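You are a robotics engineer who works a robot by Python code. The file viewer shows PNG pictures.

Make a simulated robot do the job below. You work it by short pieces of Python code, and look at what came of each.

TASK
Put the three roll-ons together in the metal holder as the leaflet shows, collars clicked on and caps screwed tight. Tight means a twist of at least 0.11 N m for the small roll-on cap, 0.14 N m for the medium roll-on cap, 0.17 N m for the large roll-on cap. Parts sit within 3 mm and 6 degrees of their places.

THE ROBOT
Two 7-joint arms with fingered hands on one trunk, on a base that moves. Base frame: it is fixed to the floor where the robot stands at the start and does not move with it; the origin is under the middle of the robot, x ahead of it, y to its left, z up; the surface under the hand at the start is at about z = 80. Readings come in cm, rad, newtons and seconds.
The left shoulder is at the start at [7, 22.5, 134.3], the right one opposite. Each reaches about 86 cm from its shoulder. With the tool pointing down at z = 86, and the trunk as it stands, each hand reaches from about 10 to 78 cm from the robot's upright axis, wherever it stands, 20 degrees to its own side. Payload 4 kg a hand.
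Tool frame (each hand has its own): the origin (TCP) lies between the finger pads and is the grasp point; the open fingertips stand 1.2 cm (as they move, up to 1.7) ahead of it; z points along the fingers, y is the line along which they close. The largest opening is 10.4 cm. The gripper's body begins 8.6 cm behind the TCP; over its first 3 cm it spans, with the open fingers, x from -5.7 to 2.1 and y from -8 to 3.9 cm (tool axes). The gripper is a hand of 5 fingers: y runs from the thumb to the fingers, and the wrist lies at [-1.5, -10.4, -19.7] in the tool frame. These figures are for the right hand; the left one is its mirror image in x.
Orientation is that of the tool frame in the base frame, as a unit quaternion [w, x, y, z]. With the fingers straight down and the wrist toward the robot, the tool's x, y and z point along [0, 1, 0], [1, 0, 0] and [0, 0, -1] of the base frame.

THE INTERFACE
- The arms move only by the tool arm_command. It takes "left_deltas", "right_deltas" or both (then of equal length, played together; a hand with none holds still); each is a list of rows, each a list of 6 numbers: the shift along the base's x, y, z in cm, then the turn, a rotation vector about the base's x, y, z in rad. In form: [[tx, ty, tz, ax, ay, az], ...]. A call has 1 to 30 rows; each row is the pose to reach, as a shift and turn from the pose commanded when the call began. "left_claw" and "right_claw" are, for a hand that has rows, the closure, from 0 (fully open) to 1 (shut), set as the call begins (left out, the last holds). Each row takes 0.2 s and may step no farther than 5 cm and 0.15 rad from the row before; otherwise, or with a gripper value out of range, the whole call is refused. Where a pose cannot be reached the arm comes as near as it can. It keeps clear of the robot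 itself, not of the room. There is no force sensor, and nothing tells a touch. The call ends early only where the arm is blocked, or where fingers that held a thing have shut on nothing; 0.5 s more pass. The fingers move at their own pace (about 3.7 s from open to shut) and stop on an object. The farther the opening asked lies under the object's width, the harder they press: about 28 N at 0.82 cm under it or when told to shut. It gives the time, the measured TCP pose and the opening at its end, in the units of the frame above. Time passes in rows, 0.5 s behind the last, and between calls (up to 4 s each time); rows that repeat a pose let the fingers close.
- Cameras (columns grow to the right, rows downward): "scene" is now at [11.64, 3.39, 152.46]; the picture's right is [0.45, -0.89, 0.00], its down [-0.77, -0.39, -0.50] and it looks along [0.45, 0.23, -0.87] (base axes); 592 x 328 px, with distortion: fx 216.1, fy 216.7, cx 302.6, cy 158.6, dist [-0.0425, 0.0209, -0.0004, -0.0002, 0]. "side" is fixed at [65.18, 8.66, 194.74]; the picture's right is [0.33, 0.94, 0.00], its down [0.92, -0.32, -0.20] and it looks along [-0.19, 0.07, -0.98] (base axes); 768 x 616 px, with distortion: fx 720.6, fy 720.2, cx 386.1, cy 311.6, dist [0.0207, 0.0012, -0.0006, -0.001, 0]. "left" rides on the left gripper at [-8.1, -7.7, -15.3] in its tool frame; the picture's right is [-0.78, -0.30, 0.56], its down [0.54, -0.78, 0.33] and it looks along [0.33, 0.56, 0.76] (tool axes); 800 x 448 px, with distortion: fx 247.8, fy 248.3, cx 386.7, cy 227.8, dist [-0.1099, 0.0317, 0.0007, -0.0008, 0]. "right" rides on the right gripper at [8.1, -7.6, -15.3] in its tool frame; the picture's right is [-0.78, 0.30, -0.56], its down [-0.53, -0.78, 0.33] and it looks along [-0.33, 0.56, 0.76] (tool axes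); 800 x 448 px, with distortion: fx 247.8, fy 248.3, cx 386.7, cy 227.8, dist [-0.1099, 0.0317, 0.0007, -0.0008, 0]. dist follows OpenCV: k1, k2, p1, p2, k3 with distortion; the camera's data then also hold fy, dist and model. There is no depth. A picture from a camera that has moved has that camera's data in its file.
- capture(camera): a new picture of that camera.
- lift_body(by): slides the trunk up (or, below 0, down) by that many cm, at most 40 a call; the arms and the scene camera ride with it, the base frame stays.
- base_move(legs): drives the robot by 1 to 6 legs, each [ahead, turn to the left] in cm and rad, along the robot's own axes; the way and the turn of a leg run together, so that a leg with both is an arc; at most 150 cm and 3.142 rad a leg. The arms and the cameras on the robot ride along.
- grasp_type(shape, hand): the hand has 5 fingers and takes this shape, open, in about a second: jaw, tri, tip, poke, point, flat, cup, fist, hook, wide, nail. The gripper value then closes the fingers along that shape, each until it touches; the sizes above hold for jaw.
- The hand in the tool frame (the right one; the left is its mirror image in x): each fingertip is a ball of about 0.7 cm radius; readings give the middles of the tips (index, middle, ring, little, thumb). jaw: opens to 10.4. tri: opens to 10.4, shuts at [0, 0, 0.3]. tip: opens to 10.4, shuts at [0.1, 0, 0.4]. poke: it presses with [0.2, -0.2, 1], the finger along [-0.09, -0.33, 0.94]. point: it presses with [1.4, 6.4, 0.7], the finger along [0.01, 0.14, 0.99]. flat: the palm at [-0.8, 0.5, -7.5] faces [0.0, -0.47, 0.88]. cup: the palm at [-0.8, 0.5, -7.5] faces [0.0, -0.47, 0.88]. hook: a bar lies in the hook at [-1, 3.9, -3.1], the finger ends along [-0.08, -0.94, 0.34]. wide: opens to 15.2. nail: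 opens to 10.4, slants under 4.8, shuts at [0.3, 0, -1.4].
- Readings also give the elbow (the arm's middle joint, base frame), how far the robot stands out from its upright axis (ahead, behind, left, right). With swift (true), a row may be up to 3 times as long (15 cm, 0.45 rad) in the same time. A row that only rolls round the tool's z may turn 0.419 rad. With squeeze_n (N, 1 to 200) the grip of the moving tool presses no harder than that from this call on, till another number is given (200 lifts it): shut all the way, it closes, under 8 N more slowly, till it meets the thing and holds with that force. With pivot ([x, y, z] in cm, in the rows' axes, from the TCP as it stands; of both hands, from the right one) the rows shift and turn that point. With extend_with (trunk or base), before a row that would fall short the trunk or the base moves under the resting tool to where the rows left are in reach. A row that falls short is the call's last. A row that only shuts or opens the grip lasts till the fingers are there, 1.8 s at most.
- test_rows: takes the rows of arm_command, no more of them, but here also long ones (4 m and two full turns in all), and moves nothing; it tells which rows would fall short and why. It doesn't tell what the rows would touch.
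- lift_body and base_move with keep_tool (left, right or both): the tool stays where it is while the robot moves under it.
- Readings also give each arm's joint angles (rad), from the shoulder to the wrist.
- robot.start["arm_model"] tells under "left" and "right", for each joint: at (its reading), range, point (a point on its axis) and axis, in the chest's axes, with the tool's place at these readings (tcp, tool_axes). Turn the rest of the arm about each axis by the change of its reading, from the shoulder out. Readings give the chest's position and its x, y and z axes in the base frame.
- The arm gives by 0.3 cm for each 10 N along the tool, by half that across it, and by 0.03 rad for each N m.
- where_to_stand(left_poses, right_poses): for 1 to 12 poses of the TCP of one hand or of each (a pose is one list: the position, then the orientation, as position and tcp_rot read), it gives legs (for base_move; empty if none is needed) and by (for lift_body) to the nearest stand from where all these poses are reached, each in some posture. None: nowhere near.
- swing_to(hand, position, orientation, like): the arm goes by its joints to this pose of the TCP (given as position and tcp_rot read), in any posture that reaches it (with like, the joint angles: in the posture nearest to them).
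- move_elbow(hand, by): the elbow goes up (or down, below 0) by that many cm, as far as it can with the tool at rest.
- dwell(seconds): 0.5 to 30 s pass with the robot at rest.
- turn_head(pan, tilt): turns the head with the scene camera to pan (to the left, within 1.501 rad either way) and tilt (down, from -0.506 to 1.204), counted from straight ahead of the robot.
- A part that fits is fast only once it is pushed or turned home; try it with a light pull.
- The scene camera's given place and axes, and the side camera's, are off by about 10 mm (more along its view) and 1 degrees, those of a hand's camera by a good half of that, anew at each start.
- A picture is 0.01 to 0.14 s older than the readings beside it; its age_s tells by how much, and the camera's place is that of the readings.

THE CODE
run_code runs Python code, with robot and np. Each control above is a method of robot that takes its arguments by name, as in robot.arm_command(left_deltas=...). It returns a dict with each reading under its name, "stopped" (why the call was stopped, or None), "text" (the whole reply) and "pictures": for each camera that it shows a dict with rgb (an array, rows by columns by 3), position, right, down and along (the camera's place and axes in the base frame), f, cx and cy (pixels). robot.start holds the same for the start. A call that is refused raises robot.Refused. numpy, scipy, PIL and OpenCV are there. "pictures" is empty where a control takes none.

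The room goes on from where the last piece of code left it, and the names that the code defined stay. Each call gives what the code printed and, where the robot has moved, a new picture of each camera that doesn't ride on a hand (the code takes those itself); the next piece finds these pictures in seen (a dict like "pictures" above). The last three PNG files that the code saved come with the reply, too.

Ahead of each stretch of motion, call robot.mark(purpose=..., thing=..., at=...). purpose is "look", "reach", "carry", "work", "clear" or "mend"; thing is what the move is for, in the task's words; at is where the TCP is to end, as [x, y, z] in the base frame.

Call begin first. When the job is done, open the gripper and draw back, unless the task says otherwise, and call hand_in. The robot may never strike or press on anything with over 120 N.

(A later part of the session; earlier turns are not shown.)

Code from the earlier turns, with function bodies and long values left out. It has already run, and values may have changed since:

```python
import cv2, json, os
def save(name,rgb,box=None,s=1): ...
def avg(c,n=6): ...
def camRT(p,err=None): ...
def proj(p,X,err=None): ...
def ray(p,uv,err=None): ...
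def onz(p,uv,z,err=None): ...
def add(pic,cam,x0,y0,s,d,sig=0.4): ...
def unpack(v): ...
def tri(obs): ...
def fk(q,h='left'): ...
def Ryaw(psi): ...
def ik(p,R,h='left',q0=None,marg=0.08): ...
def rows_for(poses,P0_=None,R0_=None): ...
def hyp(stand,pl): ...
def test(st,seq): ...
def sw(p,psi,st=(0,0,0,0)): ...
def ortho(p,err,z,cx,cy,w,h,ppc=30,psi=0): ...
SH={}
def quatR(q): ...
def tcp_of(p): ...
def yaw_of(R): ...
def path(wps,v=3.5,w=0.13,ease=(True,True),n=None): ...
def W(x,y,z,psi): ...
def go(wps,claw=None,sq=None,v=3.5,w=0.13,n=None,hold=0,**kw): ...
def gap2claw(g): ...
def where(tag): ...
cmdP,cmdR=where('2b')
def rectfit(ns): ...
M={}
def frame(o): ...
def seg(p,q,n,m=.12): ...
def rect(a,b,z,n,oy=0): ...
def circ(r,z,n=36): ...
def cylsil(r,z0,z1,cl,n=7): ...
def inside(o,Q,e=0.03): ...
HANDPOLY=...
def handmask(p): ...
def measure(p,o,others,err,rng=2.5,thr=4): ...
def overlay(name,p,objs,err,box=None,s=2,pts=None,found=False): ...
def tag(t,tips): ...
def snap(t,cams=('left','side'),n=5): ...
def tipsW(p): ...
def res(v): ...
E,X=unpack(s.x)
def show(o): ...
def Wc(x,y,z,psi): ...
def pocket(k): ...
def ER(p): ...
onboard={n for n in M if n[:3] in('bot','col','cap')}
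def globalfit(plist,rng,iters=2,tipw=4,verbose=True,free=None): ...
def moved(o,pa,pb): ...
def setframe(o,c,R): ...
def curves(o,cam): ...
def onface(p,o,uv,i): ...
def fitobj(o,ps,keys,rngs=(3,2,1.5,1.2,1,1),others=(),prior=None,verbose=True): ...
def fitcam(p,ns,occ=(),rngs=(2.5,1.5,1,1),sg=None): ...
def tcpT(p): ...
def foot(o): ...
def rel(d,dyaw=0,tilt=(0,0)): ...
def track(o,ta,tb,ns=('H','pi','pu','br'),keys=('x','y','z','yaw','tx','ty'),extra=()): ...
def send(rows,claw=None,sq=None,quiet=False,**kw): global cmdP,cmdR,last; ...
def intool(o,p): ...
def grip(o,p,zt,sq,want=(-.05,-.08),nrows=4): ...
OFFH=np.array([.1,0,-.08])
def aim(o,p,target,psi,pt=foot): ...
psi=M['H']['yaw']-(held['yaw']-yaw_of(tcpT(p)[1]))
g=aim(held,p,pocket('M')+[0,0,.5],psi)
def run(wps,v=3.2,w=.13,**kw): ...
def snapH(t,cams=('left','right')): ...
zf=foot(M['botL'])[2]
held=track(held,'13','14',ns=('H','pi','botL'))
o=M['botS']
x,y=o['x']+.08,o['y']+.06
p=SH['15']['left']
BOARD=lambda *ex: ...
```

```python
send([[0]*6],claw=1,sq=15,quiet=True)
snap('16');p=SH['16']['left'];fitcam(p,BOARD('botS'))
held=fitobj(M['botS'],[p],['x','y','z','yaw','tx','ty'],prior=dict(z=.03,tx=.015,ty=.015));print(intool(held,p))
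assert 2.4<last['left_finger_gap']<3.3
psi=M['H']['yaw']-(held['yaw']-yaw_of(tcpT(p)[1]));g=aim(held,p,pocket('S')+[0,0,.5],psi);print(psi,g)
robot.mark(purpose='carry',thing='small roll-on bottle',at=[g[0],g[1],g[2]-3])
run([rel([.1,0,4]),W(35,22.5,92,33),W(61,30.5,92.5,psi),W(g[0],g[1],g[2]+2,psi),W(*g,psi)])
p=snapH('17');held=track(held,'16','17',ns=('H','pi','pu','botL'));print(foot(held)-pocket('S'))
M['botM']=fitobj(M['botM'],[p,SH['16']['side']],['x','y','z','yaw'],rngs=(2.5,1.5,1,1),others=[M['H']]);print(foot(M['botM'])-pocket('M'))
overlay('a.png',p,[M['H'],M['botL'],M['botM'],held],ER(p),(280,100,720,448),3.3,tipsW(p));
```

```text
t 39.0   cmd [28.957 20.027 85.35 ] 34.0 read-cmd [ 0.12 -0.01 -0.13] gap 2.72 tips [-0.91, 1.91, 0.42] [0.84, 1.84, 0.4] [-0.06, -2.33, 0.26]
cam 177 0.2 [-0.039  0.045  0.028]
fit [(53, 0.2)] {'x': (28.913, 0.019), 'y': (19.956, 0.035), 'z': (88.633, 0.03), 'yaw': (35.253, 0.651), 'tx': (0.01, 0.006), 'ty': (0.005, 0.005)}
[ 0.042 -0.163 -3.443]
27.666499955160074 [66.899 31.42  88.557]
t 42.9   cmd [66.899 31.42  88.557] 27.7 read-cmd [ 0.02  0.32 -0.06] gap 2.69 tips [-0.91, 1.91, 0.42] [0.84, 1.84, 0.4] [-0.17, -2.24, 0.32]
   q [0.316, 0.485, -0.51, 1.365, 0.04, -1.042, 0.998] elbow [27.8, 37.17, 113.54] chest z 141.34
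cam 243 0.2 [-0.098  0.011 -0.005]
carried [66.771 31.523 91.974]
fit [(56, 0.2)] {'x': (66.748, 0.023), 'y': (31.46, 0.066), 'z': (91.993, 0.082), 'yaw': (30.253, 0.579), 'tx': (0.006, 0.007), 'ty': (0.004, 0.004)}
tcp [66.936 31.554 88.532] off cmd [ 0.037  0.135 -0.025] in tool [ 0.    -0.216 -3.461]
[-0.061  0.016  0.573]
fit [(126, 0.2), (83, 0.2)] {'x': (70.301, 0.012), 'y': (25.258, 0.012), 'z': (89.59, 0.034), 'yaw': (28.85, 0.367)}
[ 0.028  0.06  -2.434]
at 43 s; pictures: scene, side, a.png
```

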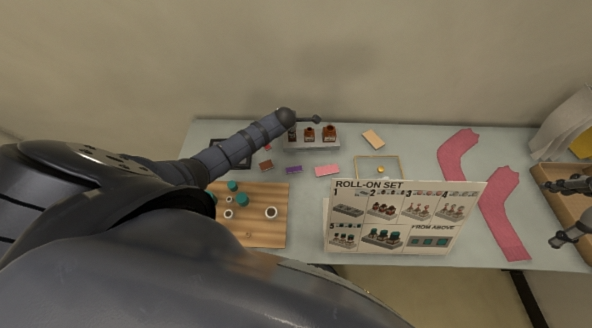

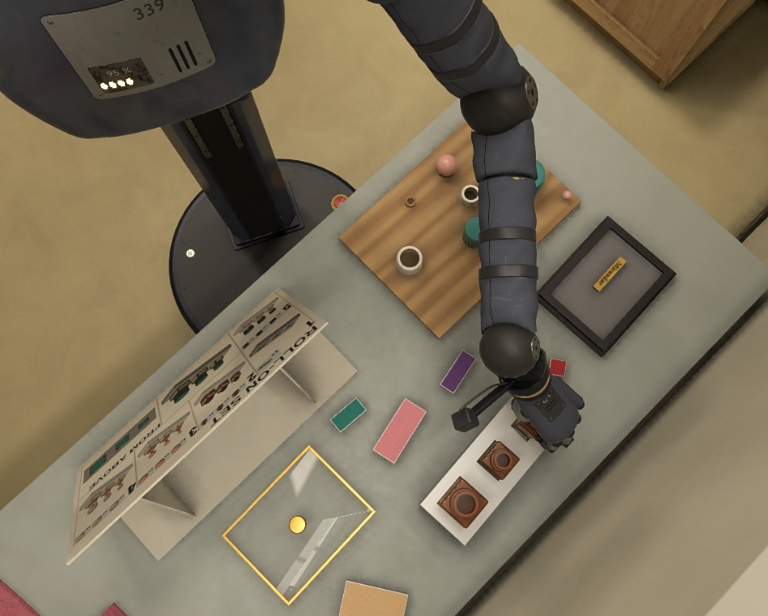

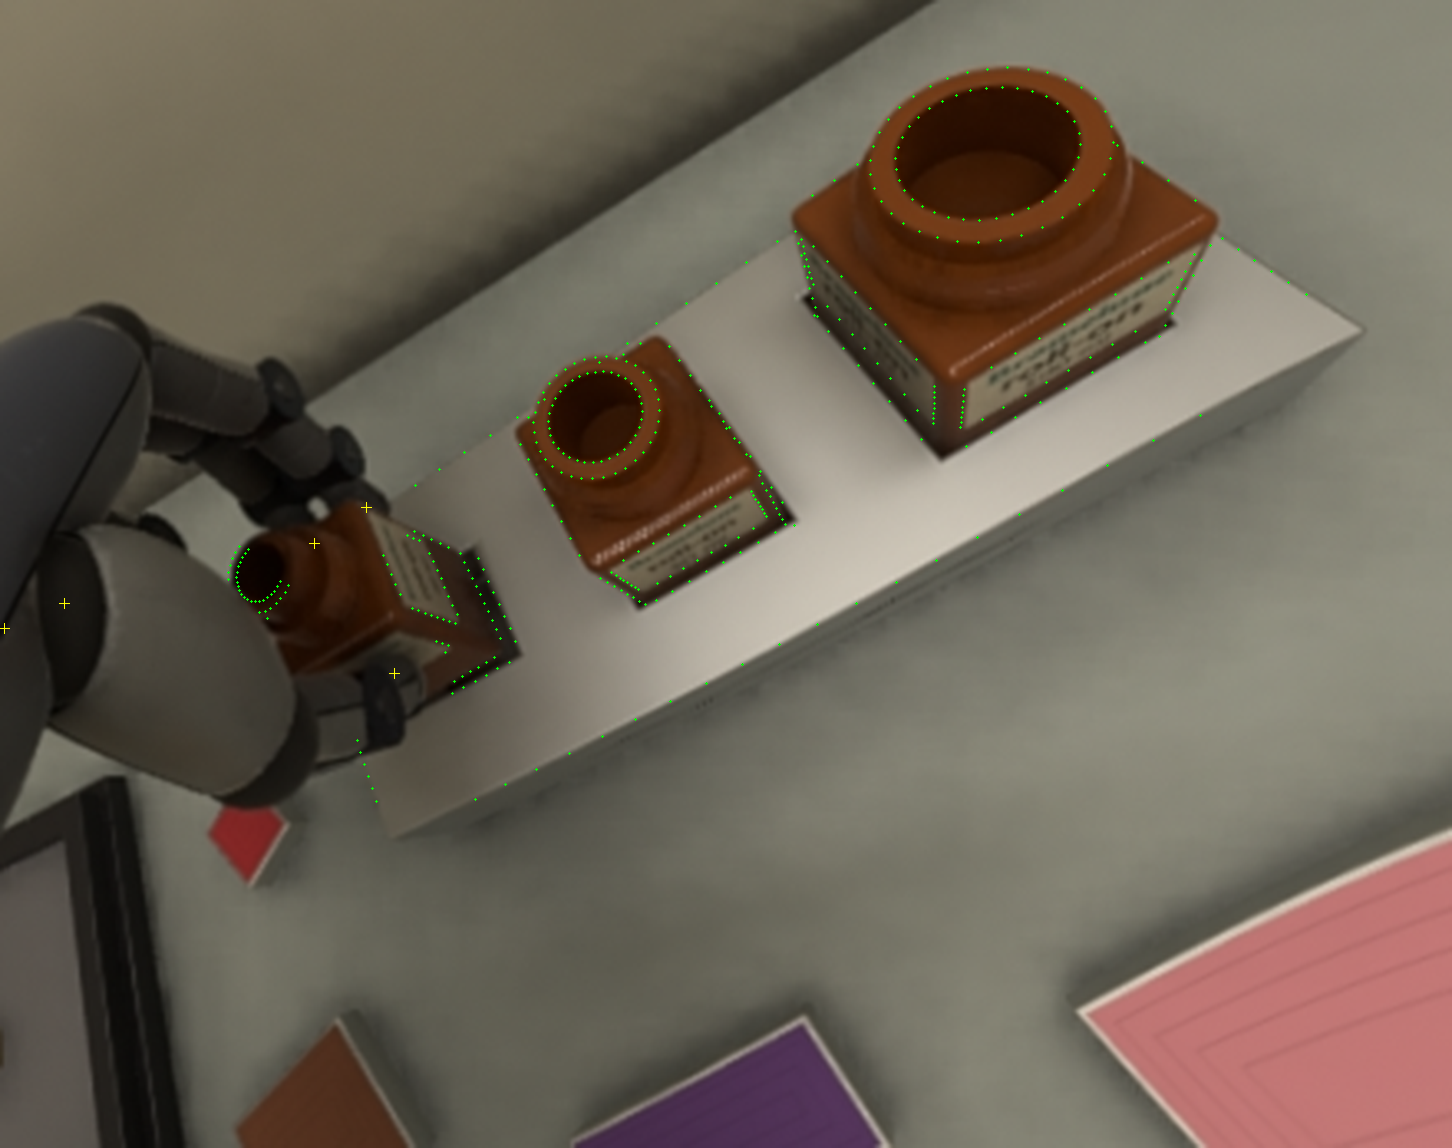

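```python
go([rel([.03,-.04,-.4],-.5),rel([.03,-.04,zf-foot(held)[2]+.02],-.5)],v=.7,quiet=True)
p=snapH('18');held=track(held,'17','18',ns=('H','pi','pu','botL','botM'));print(foot(held)-pocket('S'))
overlay('a.png',p,[M['H'],M['botL'],M['botM'],held],ER(p),(280,60,720,420),3.3,tipsW(p));
save('b.png',p['rgb'],(420,40,680,290),5)
```

```text
t 44.6   cmd [66.929 31.38  85.578] 27.2 read-cmd [0.15 0.1  0.04] gap 2.68 tips [-0.91, 1.91, 0.42] [0.84, 1.84, 0.4] [-0.17, -2.24, 0.32]
cam 287 0.3 [-0.127 -0.025  0.093]
carried [66.824 31.355 89.01 ]
fit [(32, 0.3)] {'x': (66.793, 0.029), 'y': (31.336, 0.067), 'z': (88.987, 0.076), 'yaw': (28.762, 1.077), 'tx': (0.002, 0.013), 'ty': (-0.006, 0.009)}
tcp [67.021 31.447 85.549] off cmd [ 0.092  0.067 -0.029] in tool [-0.003 -0.254 -3.438]
[ 0.059 -0.137 -2.434]
at 45 s; pictures: scene, side, a.png, b.png
```

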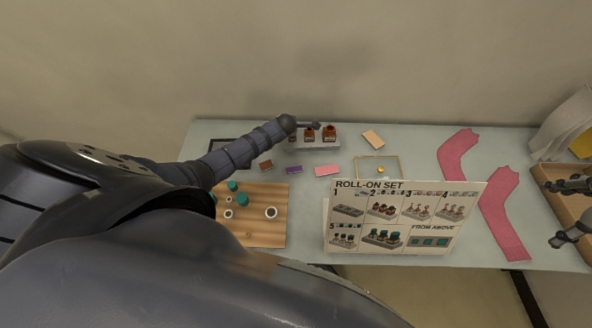

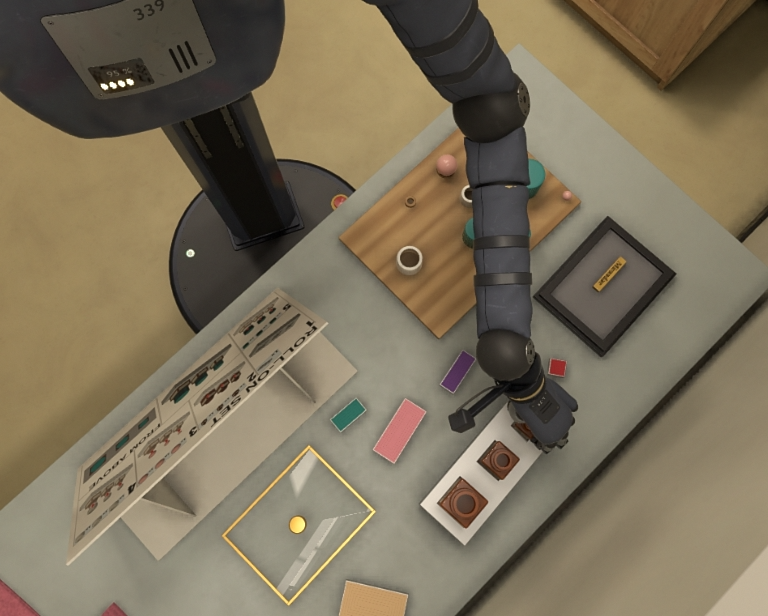

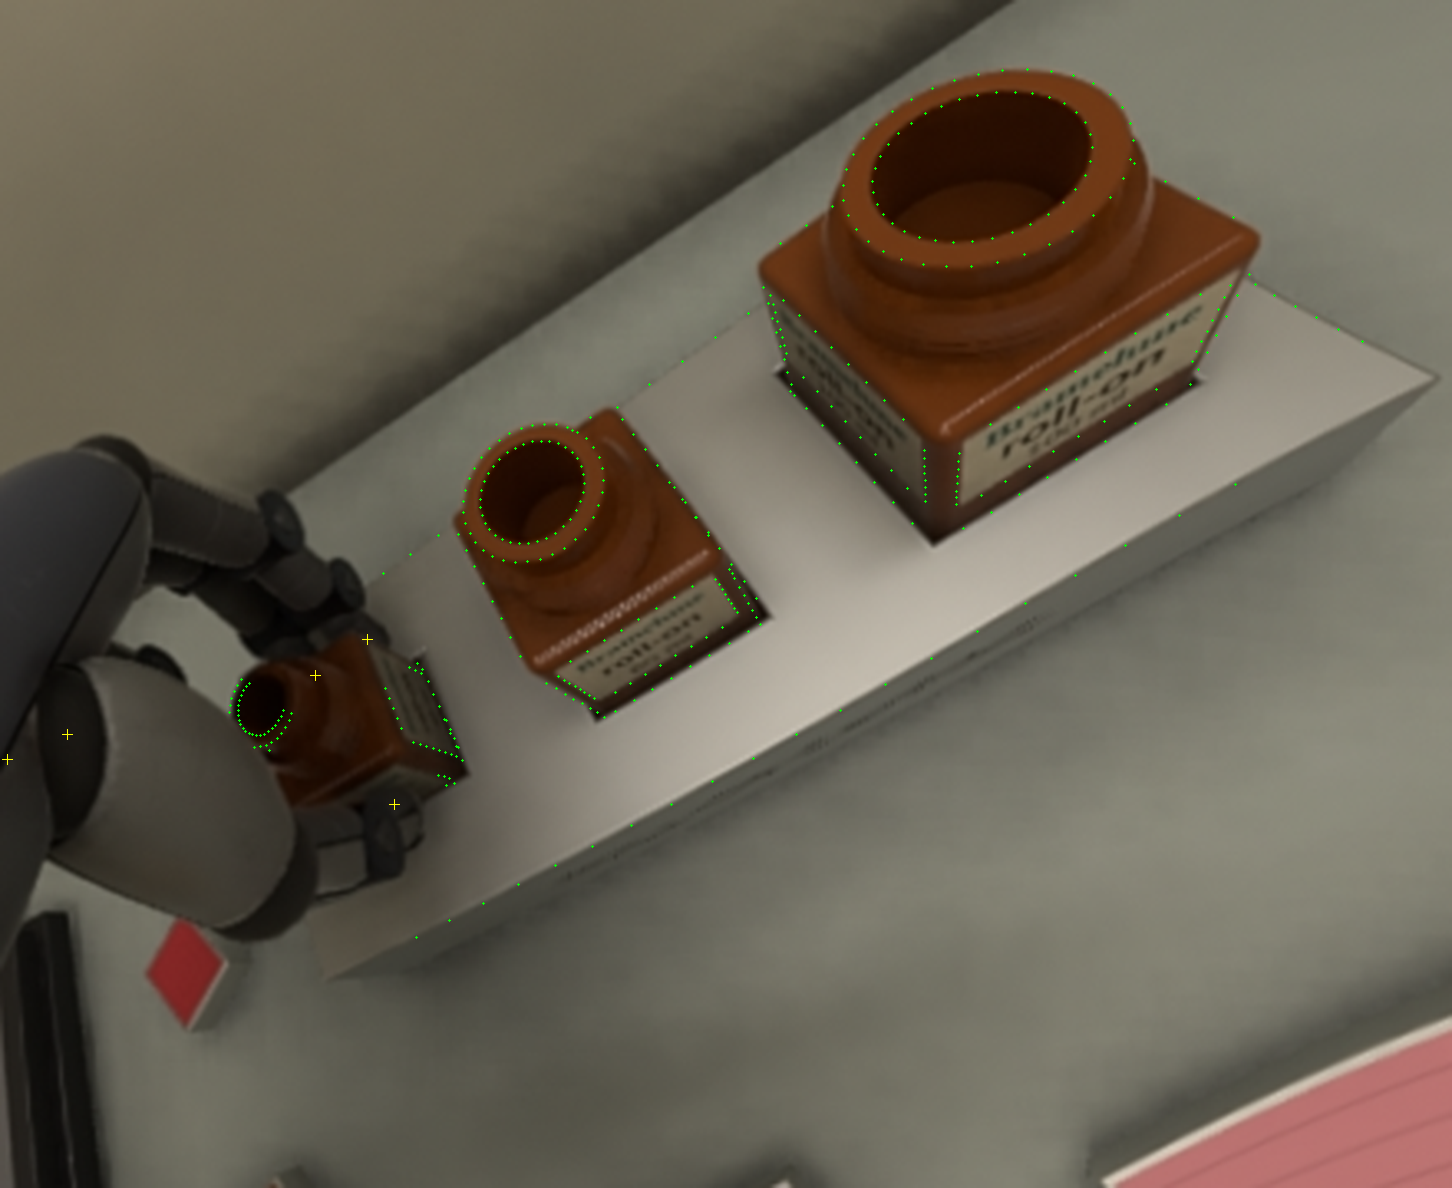

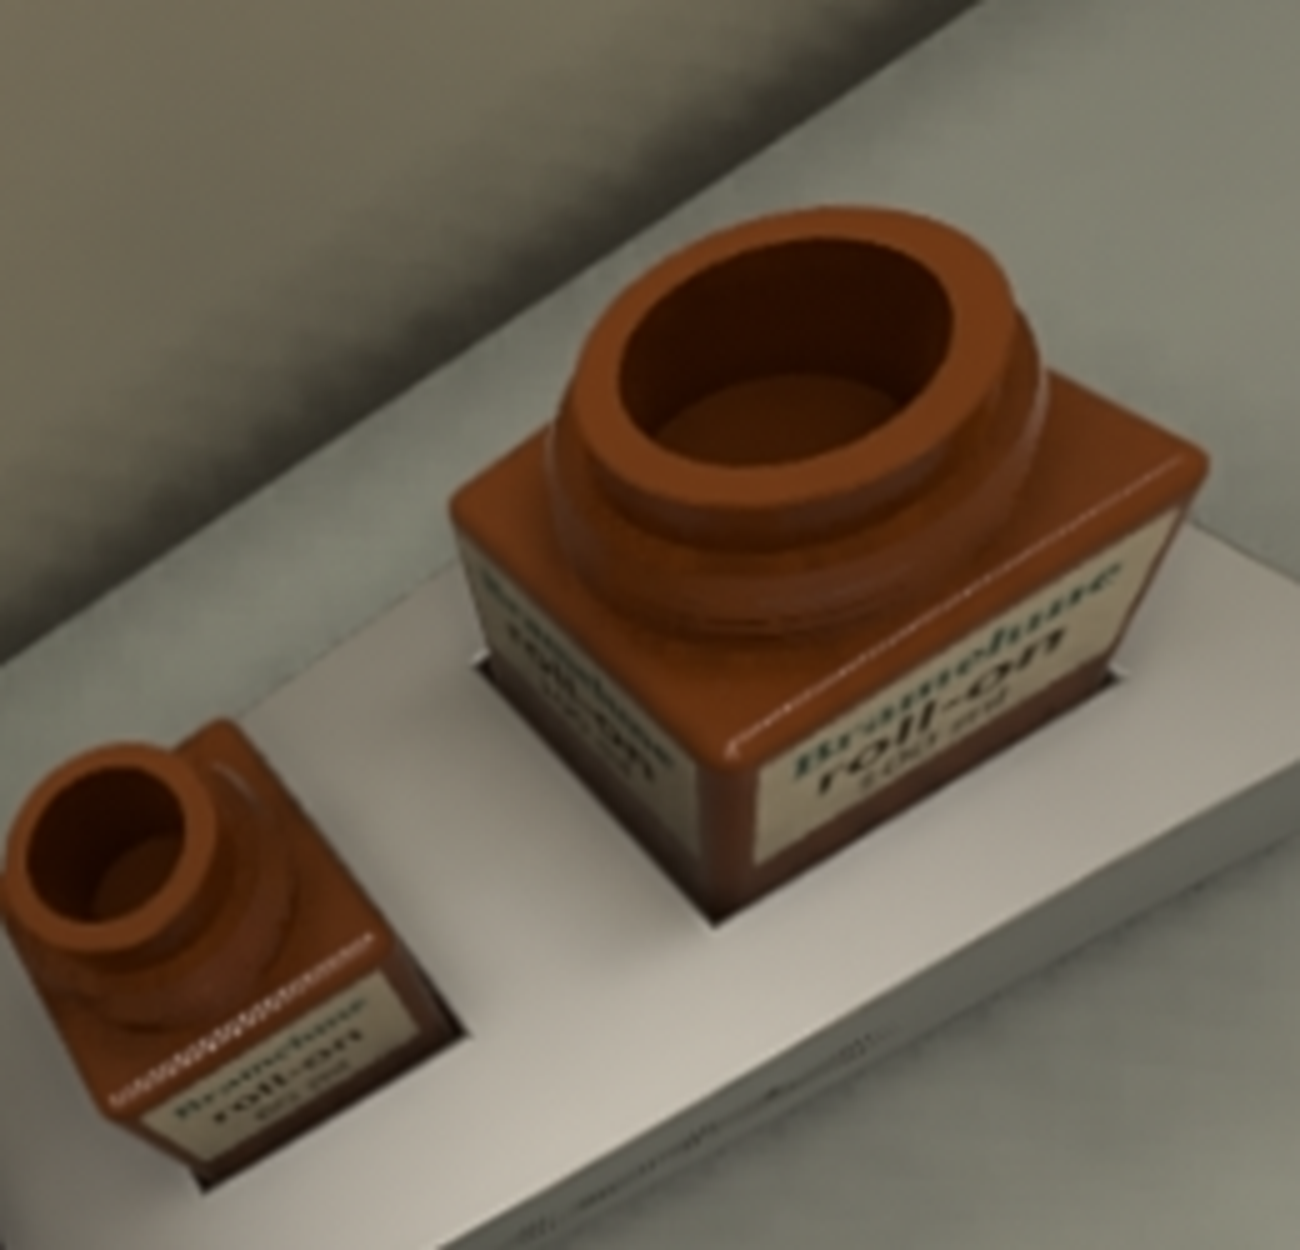

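```python
robot.mark(purpose='clear',thing='small roll-on bottle',at=[66.9,31.4,91])
send([[0]*6],claw=gap2claw(5.0),quiet=True)
p=snapH('19');held=track(dict(held,tx=0.,ty=0.),'18','19',ns=('H','pi','pu','botL','botM'),keys=('x','y','z','yaw'))
M['botS']=dict(held,tx=0.,ty=0.);onboard.discard('botS')
o=M['balL'];off=np.array([.12,0,0])
robot.mark(purpose='reach',thing='large roll-on ball',at=[o['x'],o['y'],83.2])
x,y=o['x']+.12,o['y']+.08
run([rel([0,0,4.8]),W(61,31.5,93,27),W(28,34.5,91.5,25),Wc(x,y,87.5,25),Wc(x,y,83.3,25)])
snap('20');p=SH['20']['left'];fitcam(p,BOARD());print(tcpT(p)[0]-cmdP,intool(o,p))
M['botS']=fitobj(M['botS'],[SH['19']['left'],SH['20']['side']],['x','y','z','yaw'],rngs=(1.5,1,1),others=[M['H']]);print(foot(M['botS'])-pocket('S'))
overlay('a.png',p,list(M.values()),ER(p),(270,100,600,400),4,tipsW(p));
```

```text
t 46.1   cmd [66.929 31.38  85.578] 27.2 read-cmd [ 0.16 -0.01 -0.06] gap 5.07 tips [-0.8, 3.17, 0.37] [0.92, 3.19, 0.39] [-0.02, -3.37, 0.27]
cam 318 0.2 [-0.036  0.04  -0.057]
carried [66.745 31.252 88.961]
fit [(61, 0.2)] {'x': (66.811, 0.024), 'y': (31.288, 0.048), 'z': (89.055, 0.064), 'yaw': (27.221, 0.607)}
tcp [66.966 31.357 85.522] off cmd [ 0.037 -0.023 -0.056] in tool [ 0.002 -0.179 -3.533]
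t 50.6   cmd [22.2   34.981 83.3  ] 25.0 read-cmd [ 0.22  0.03 -0.2 ] gap 5.02 tips [-0.8, 3.17, 0.37] [0.92, 3.19, 0.39] [0.0, -3.32, 0.23]
   q [-1.026, 0.737, -0.291, 1.929, -0.867, -0.707, 1.887] elbow [-3.04, 44.31, 126.59] chest z 141.32
cam 446 0.2 [-0.085  0.028  0.029]
[ 0.102 -0.074 -0.168] [ 0.037 -0.095  0.187]
fit [(63, 0.3), (82, 0.4)] {'x': (66.835, 0.014), 'y': (31.399, 0.024), 'z': (88.957, 0.037), 'yaw': (27.3, 0.522)}
[ 0.056 -0.093 -2.464]
at 51 s; pictures: scene, side, a.png
```

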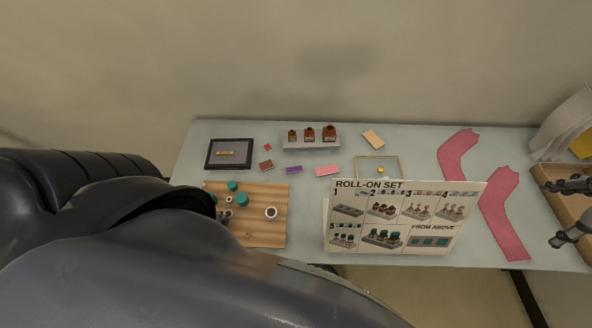

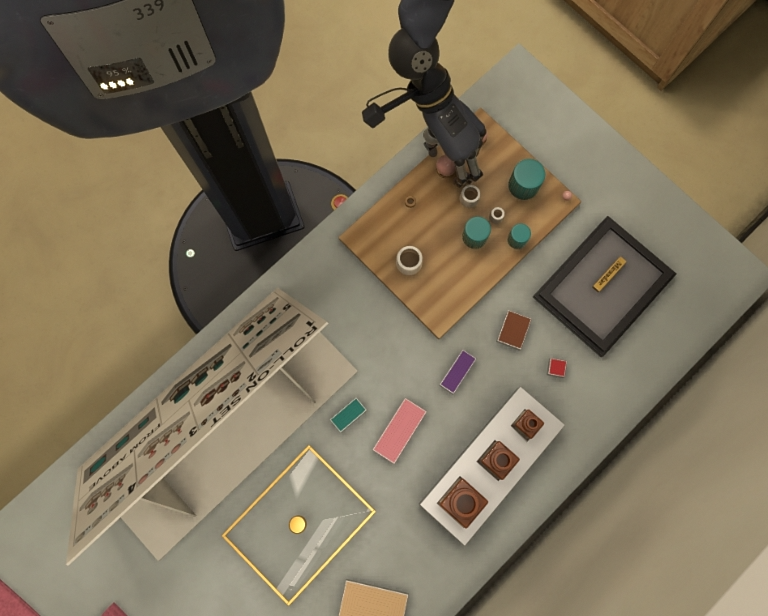

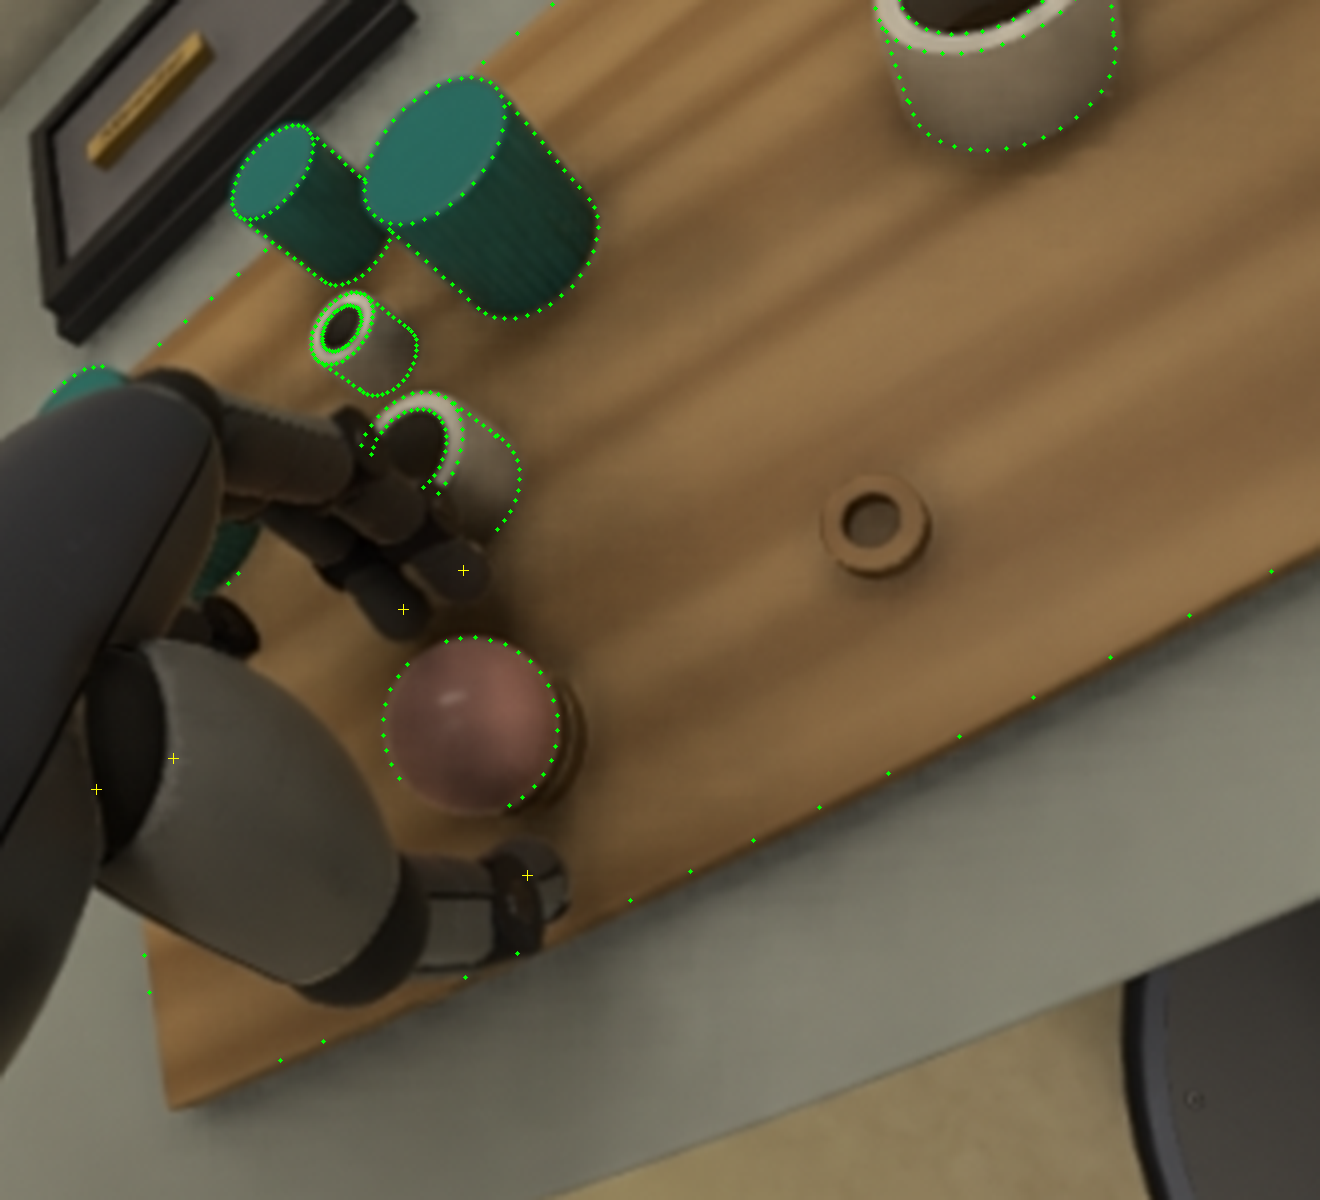

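```python
send([[0]*6],claw=1,sq=8,quiet=True)
snap('21');p=SH['21']['left'];fitcam(p,BOARD('balL'))
held=fitobj(M['balL'],[p],['x','y','z'],prior=dict(z=.05));print(intool(held,p),np.linalg.norm(np.array(p['tips'])-intool(held,p),axis=1))
overlay('a.png',p,[held],ER(p),(320,200,470,360),6,tipsW(p));
```

```text
t 52.3   cmd [22.2   34.981 83.3  ] 25.0 read-cmd [ 0.22  0.02 -0.22] gap 2.95 tips [-0.92, 2.05, 0.39] [0.83, 2.07, 0.41] [-0.13, -2.45, 0.27]
cam 434 0.2 [-0.082  0.026  0.019]
fit [(9, 0.1)] {'x': (22.217, 0.047), 'y': (34.845, 0.037), 'z': (82.946, 0.05)}
[-0.009 -0.093  0.16 ] [2.34  2.334 6.646 7.731 2.363]
at 52 s; pictures: scene, side, a.png
```

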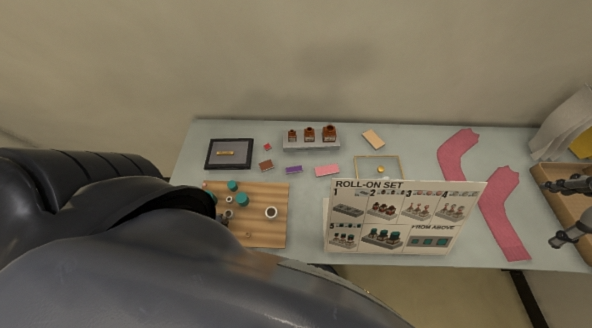

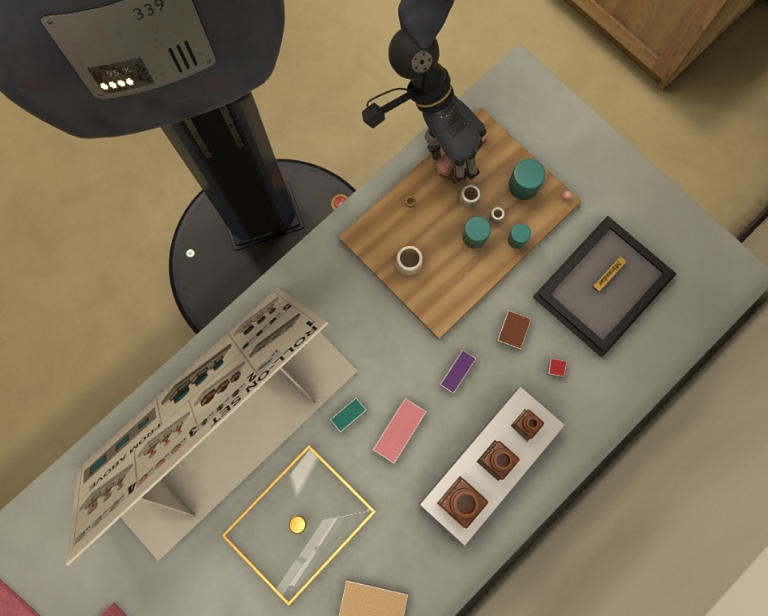

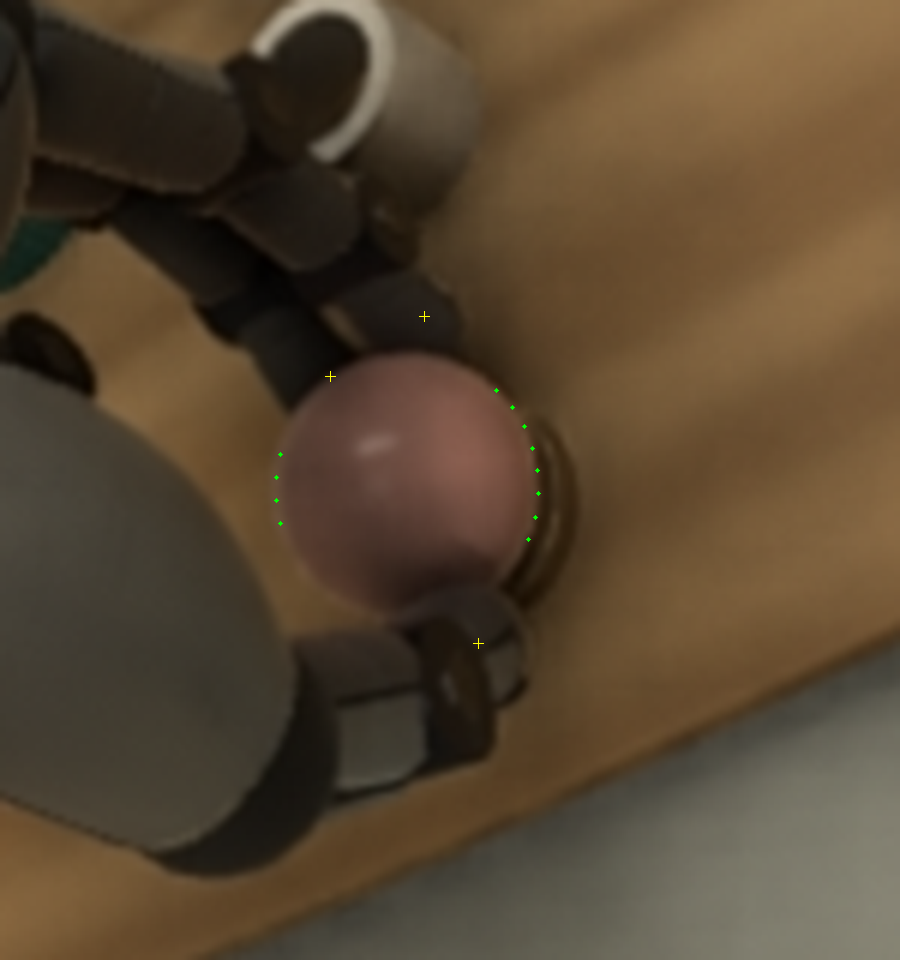

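```python
def thumbmask(p):
    m=np.zeros(p['rgb'].shape[:2],np.uint8);cv2.fillPoly(m,[HANDPOLY.astype(np.int32)-[3,0]],1)
    uv=proj(p,tipsW(p)[4],E['left'])[0];cv2.line(m,(335,305),tuple(int(round(a)) for a in uv),1,27);p['mask']=m
top=lambda o:frame(o)[0]
def seat(k): return top(M['bot'+k])+[0,0,np.sqrt(M['bal'+k]['ro']**2-M['bot'+k]['ri']**2)]
g=aim(held,p,seat('L')+[0,0,.35],25,top);print(g)
robot.mark(purpose='carry',thing='large roll-on ball',at=list(g))
run([rel([0,0,4]),W(28,33.5,91,25),W(48,28,95,25),W(68,20,95.5,25),W(g[0],g[1],g[2]+1.6,25),W(*g,25)])
p=snapH('22');thumbmask(p);held=track(held,'21','22',ns=('H','pi','pu','botL'));print(top(held)-seat('L'))
overlay('a.png',p,[M['H'],M['botL'],M['botM'],held],ER(p),(300,190,500,370),6,tipsW(p));
p2=SH['22']['right'];overlay('b.png',p2,[M['H'],M['botL'],held],ER(p2),(0,0,160,110),6);
```

```text
[74.216 17.999 91.633]
t 57.1   cmd [74.216 17.999 91.633] 25.0 read-cmd [ 0.08 -0.01  0.12] gap 2.89 tips [-0.81, 2.03, 0.45] [0.95, 2.04, 0.35] [-0.04, -2.37, 0.31]
   q [0.571, 0.192, -0.628, 1.124, -0.072, -1.138, 1.021] elbow [35.84, 27.59, 114.66] chest z 141.28
cam 176 0.2 [-0.027  0.055  0.038]
carried [74.102 17.967 91.435]
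fit [(25, 0.2)] {'x': (74.092, 0.029), 'y': (17.983, 0.052), 'z': (91.438, 0.074)}
tcp [74.182 18.015 91.594] off cmd [-0.033  0.017 -0.039] in tool [ 0.009 -0.095  0.157]
[-0.143  0.032  0.395]
at 57 s; pictures: scene, side, a.png, b.png
```

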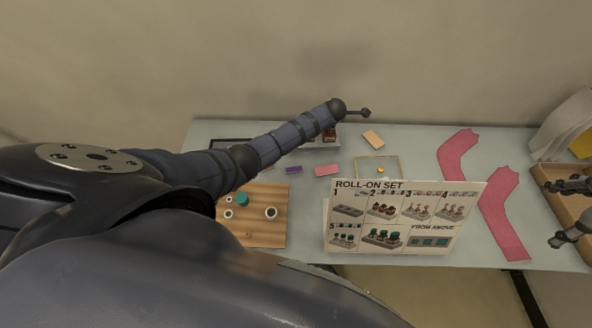

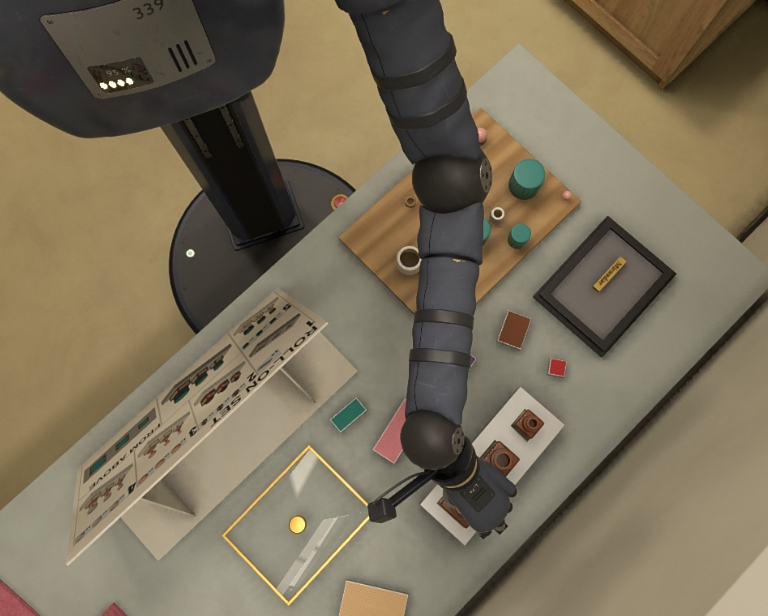

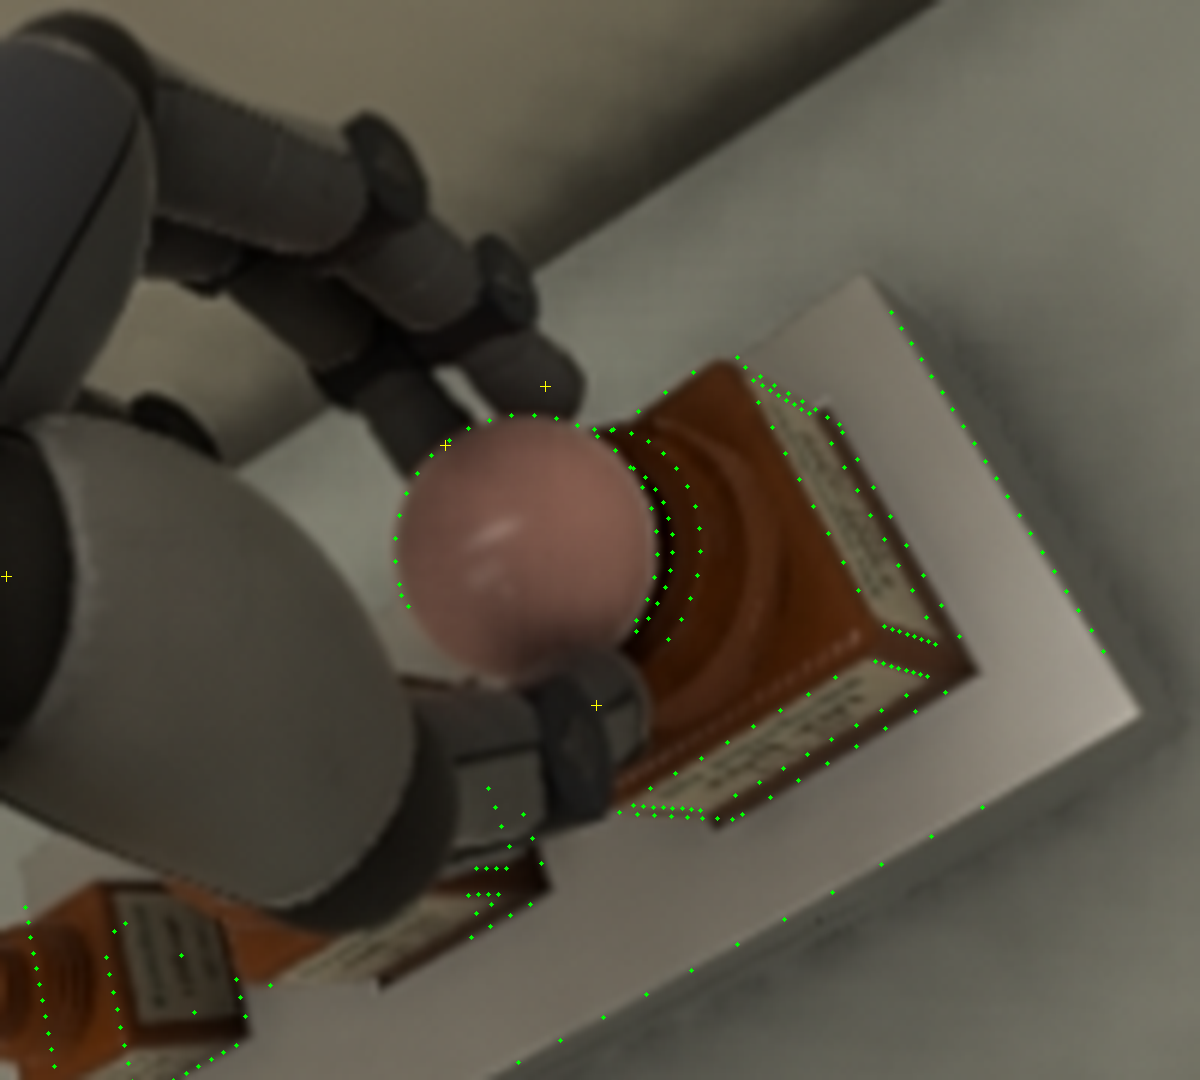

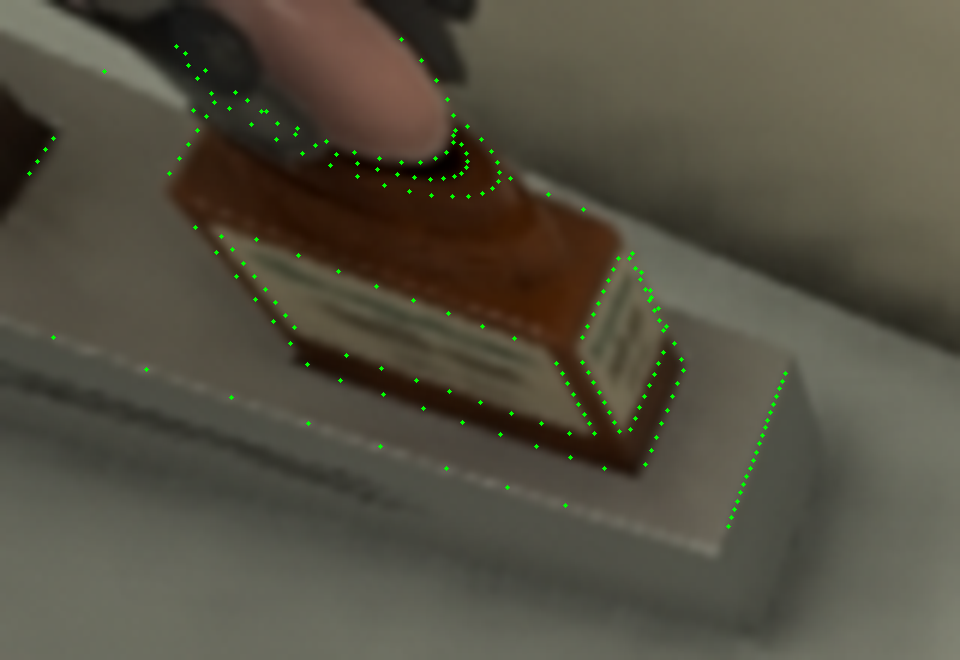

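```python
d=seat('L')-top(held)+[0,0,.03]
go([rel(d)],n=2,quiet=True)
robot.mark(purpose='clear',thing='large roll-on ball',at=[74,18,95])
send([[0]*6],claw=gap2claw(4.6),quiet=True)
p=snapH('23');thumbmask(p);fitcam(p,('H','pi','pu','botL'),[held])
s_=seat('L');M['balL']=fitobj(dict(held,x=s_[0],y=s_[1],z=s_[2]),[p],['x','y','z'],prior=dict(x=.05,y=.05));print(top(M['balL'])-seat('L'))
overlay('a.png',p,[M['H'],M['botL'],M['balL']],ER(p),(300,190,500,370),5,tipsW(p));
o=M['balM'];off=np.array([.1,-.05,-.12])
def over(o,psi,z,want=(0,-.1)):
    return np.r_[(top(o)-Ryaw(psi)@np.r_[want,0])[:2],z]-off
for psi in (25,0,-20):
    g=over(o,psi,82.78)
    rows=path([rel([0,0,3]),W(68,20.5,95.5,25),W(48,31,94.5,(25+psi)/2),W(25,39.5,91,psi),W(g[0],g[1],86.5,psi),W(*g,psi)],3.2)
    print(psi,len(rows),robot.test_rows(left_deltas=rows)['text'][:200])
```

```text
t 57.9   cmd [74.359 17.966 91.269] 25.0 read-cmd [0.16 0.03 0.04] gap 2.89 tips [-0.81, 2.03, 0.45] [0.95, 2.04, 0.35] [-0.04, -2.37, 0.31]
t 59.4   cmd [74.359 17.966 91.269] 25.0 read-cmd [0.17 0.05 0.03] gap 4.58 tips [-0.78, 3.01, 0.41] [0.87, 3.06, 0.4] [0.04, -3.08, 0.18]
cam 164 0.2 [-0.03   0.122  0.01 ]
fit [(28, 0.1)] {'x': (74.286, 0.021), 'y': (17.932, 0.039), 'z': (91.024, 0.061)}
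[ 0.051 -0.019 -0.019]
25 25 every row is in reach
left fingertips at the last pose, as now bent (base frame): [[22.1, 42.8, 82.5], [21.4, 44.4, 82.5], [17.4, 44.3, 88.6], [16.8, 45.3, 89.2], [16.2, 41.0, 82.6]]
0 25 every row is in reach
left fingertips at the last pose, as now bent (base frame): [[22.1, 41.4, 82.5], [22.1, 43.1, 82.5], [18.5, 44.8, 88.6], [18.3, 46.0, 89.2], [16.0, 42.2, 82.6]]
-20 25 every row is in reach
left fingertips at the last pose, as now bent (base frame): [[21.6, 40.4, 82.5], [22.2, 42.0, 82.5], [19.3, 44.8, 88.6], [19.6, 46.0, 89.2], [16.1, 43.3, 82.6]]
at 59 s; pictures: scene, side, a.png
```

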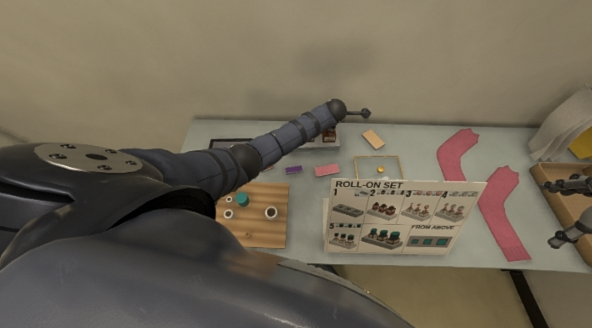

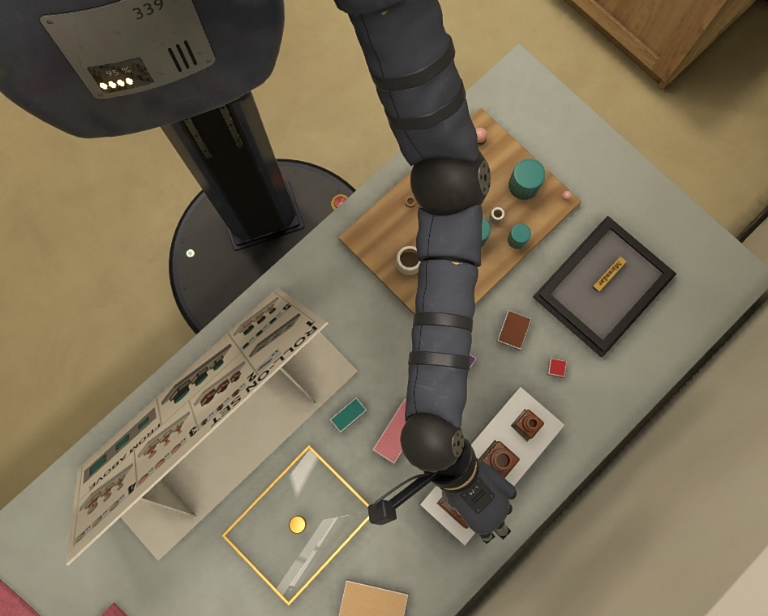

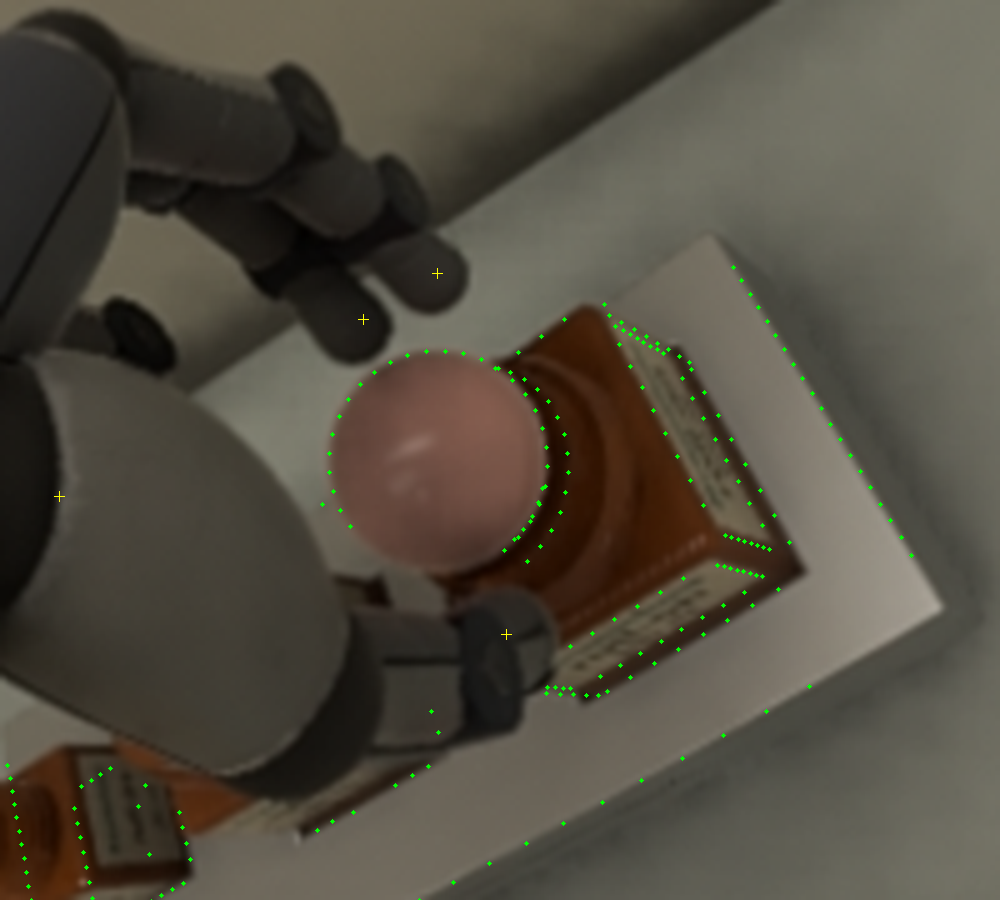

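```python
psi=25;g=over(o,psi,82.8)
robot.mark(purpose='reach',thing='medium roll-on ball',at=list(g))
run([rel([0,0,3.6]),W(68,20.5,96,25),W(48,31,94.5,25),W(25,39.5,91,psi),W(g[0],g[1],86.5,psi),W(*g,psi)])
snap('24');p=SH['24']['left'];fitcam(p,BOARD());print(tcpT(p)[0]-cmdP,intool(o,p))
thumbmask(p);M['balM']=fitobj(o,[p,SH['11']['left'],SH['0']['side'],SH['3']['left']],['x','y','z','ro'],rngs=(1.5,1,1));print(intool(M['balM'],p))
overlay('a.png',p,list(M.values()),ER(p),(270,60,640,400),3.5,tipsW(p));
```

```text
t 65.0   cmd [18.845 42.293 82.92 ] 25.0 read-cmd [ 0.17  0.06 -0.1 ] gap 4.58 tips [-0.78, 3.01, 0.41] [0.87, 3.06, 0.4] [0.04, -3.08, 0.18]
   q [-0.831, 1.175, -0.785, 1.799, -0.99, -0.908, 2.531] elbow [7.4, 52.53, 130.74] chest z 141.12
cam 482 0.2 [-0.036  0.005 -0.018]
[ 0.038 -0.05  -0.106] [-0.025 -0.043  0.282]
fit [(30, 0.15), (36, 0.2), (32, 0.2), (33, 0.1)] {'x': (18.874, 0.011), 'y': (42.174, 0.022), 'z': (82.542, 0.024), 'ro': (1.249, 0.008)}
[-0.058 -0.036  0.273]
at 65 s; pictures: scene, side, a.png
```

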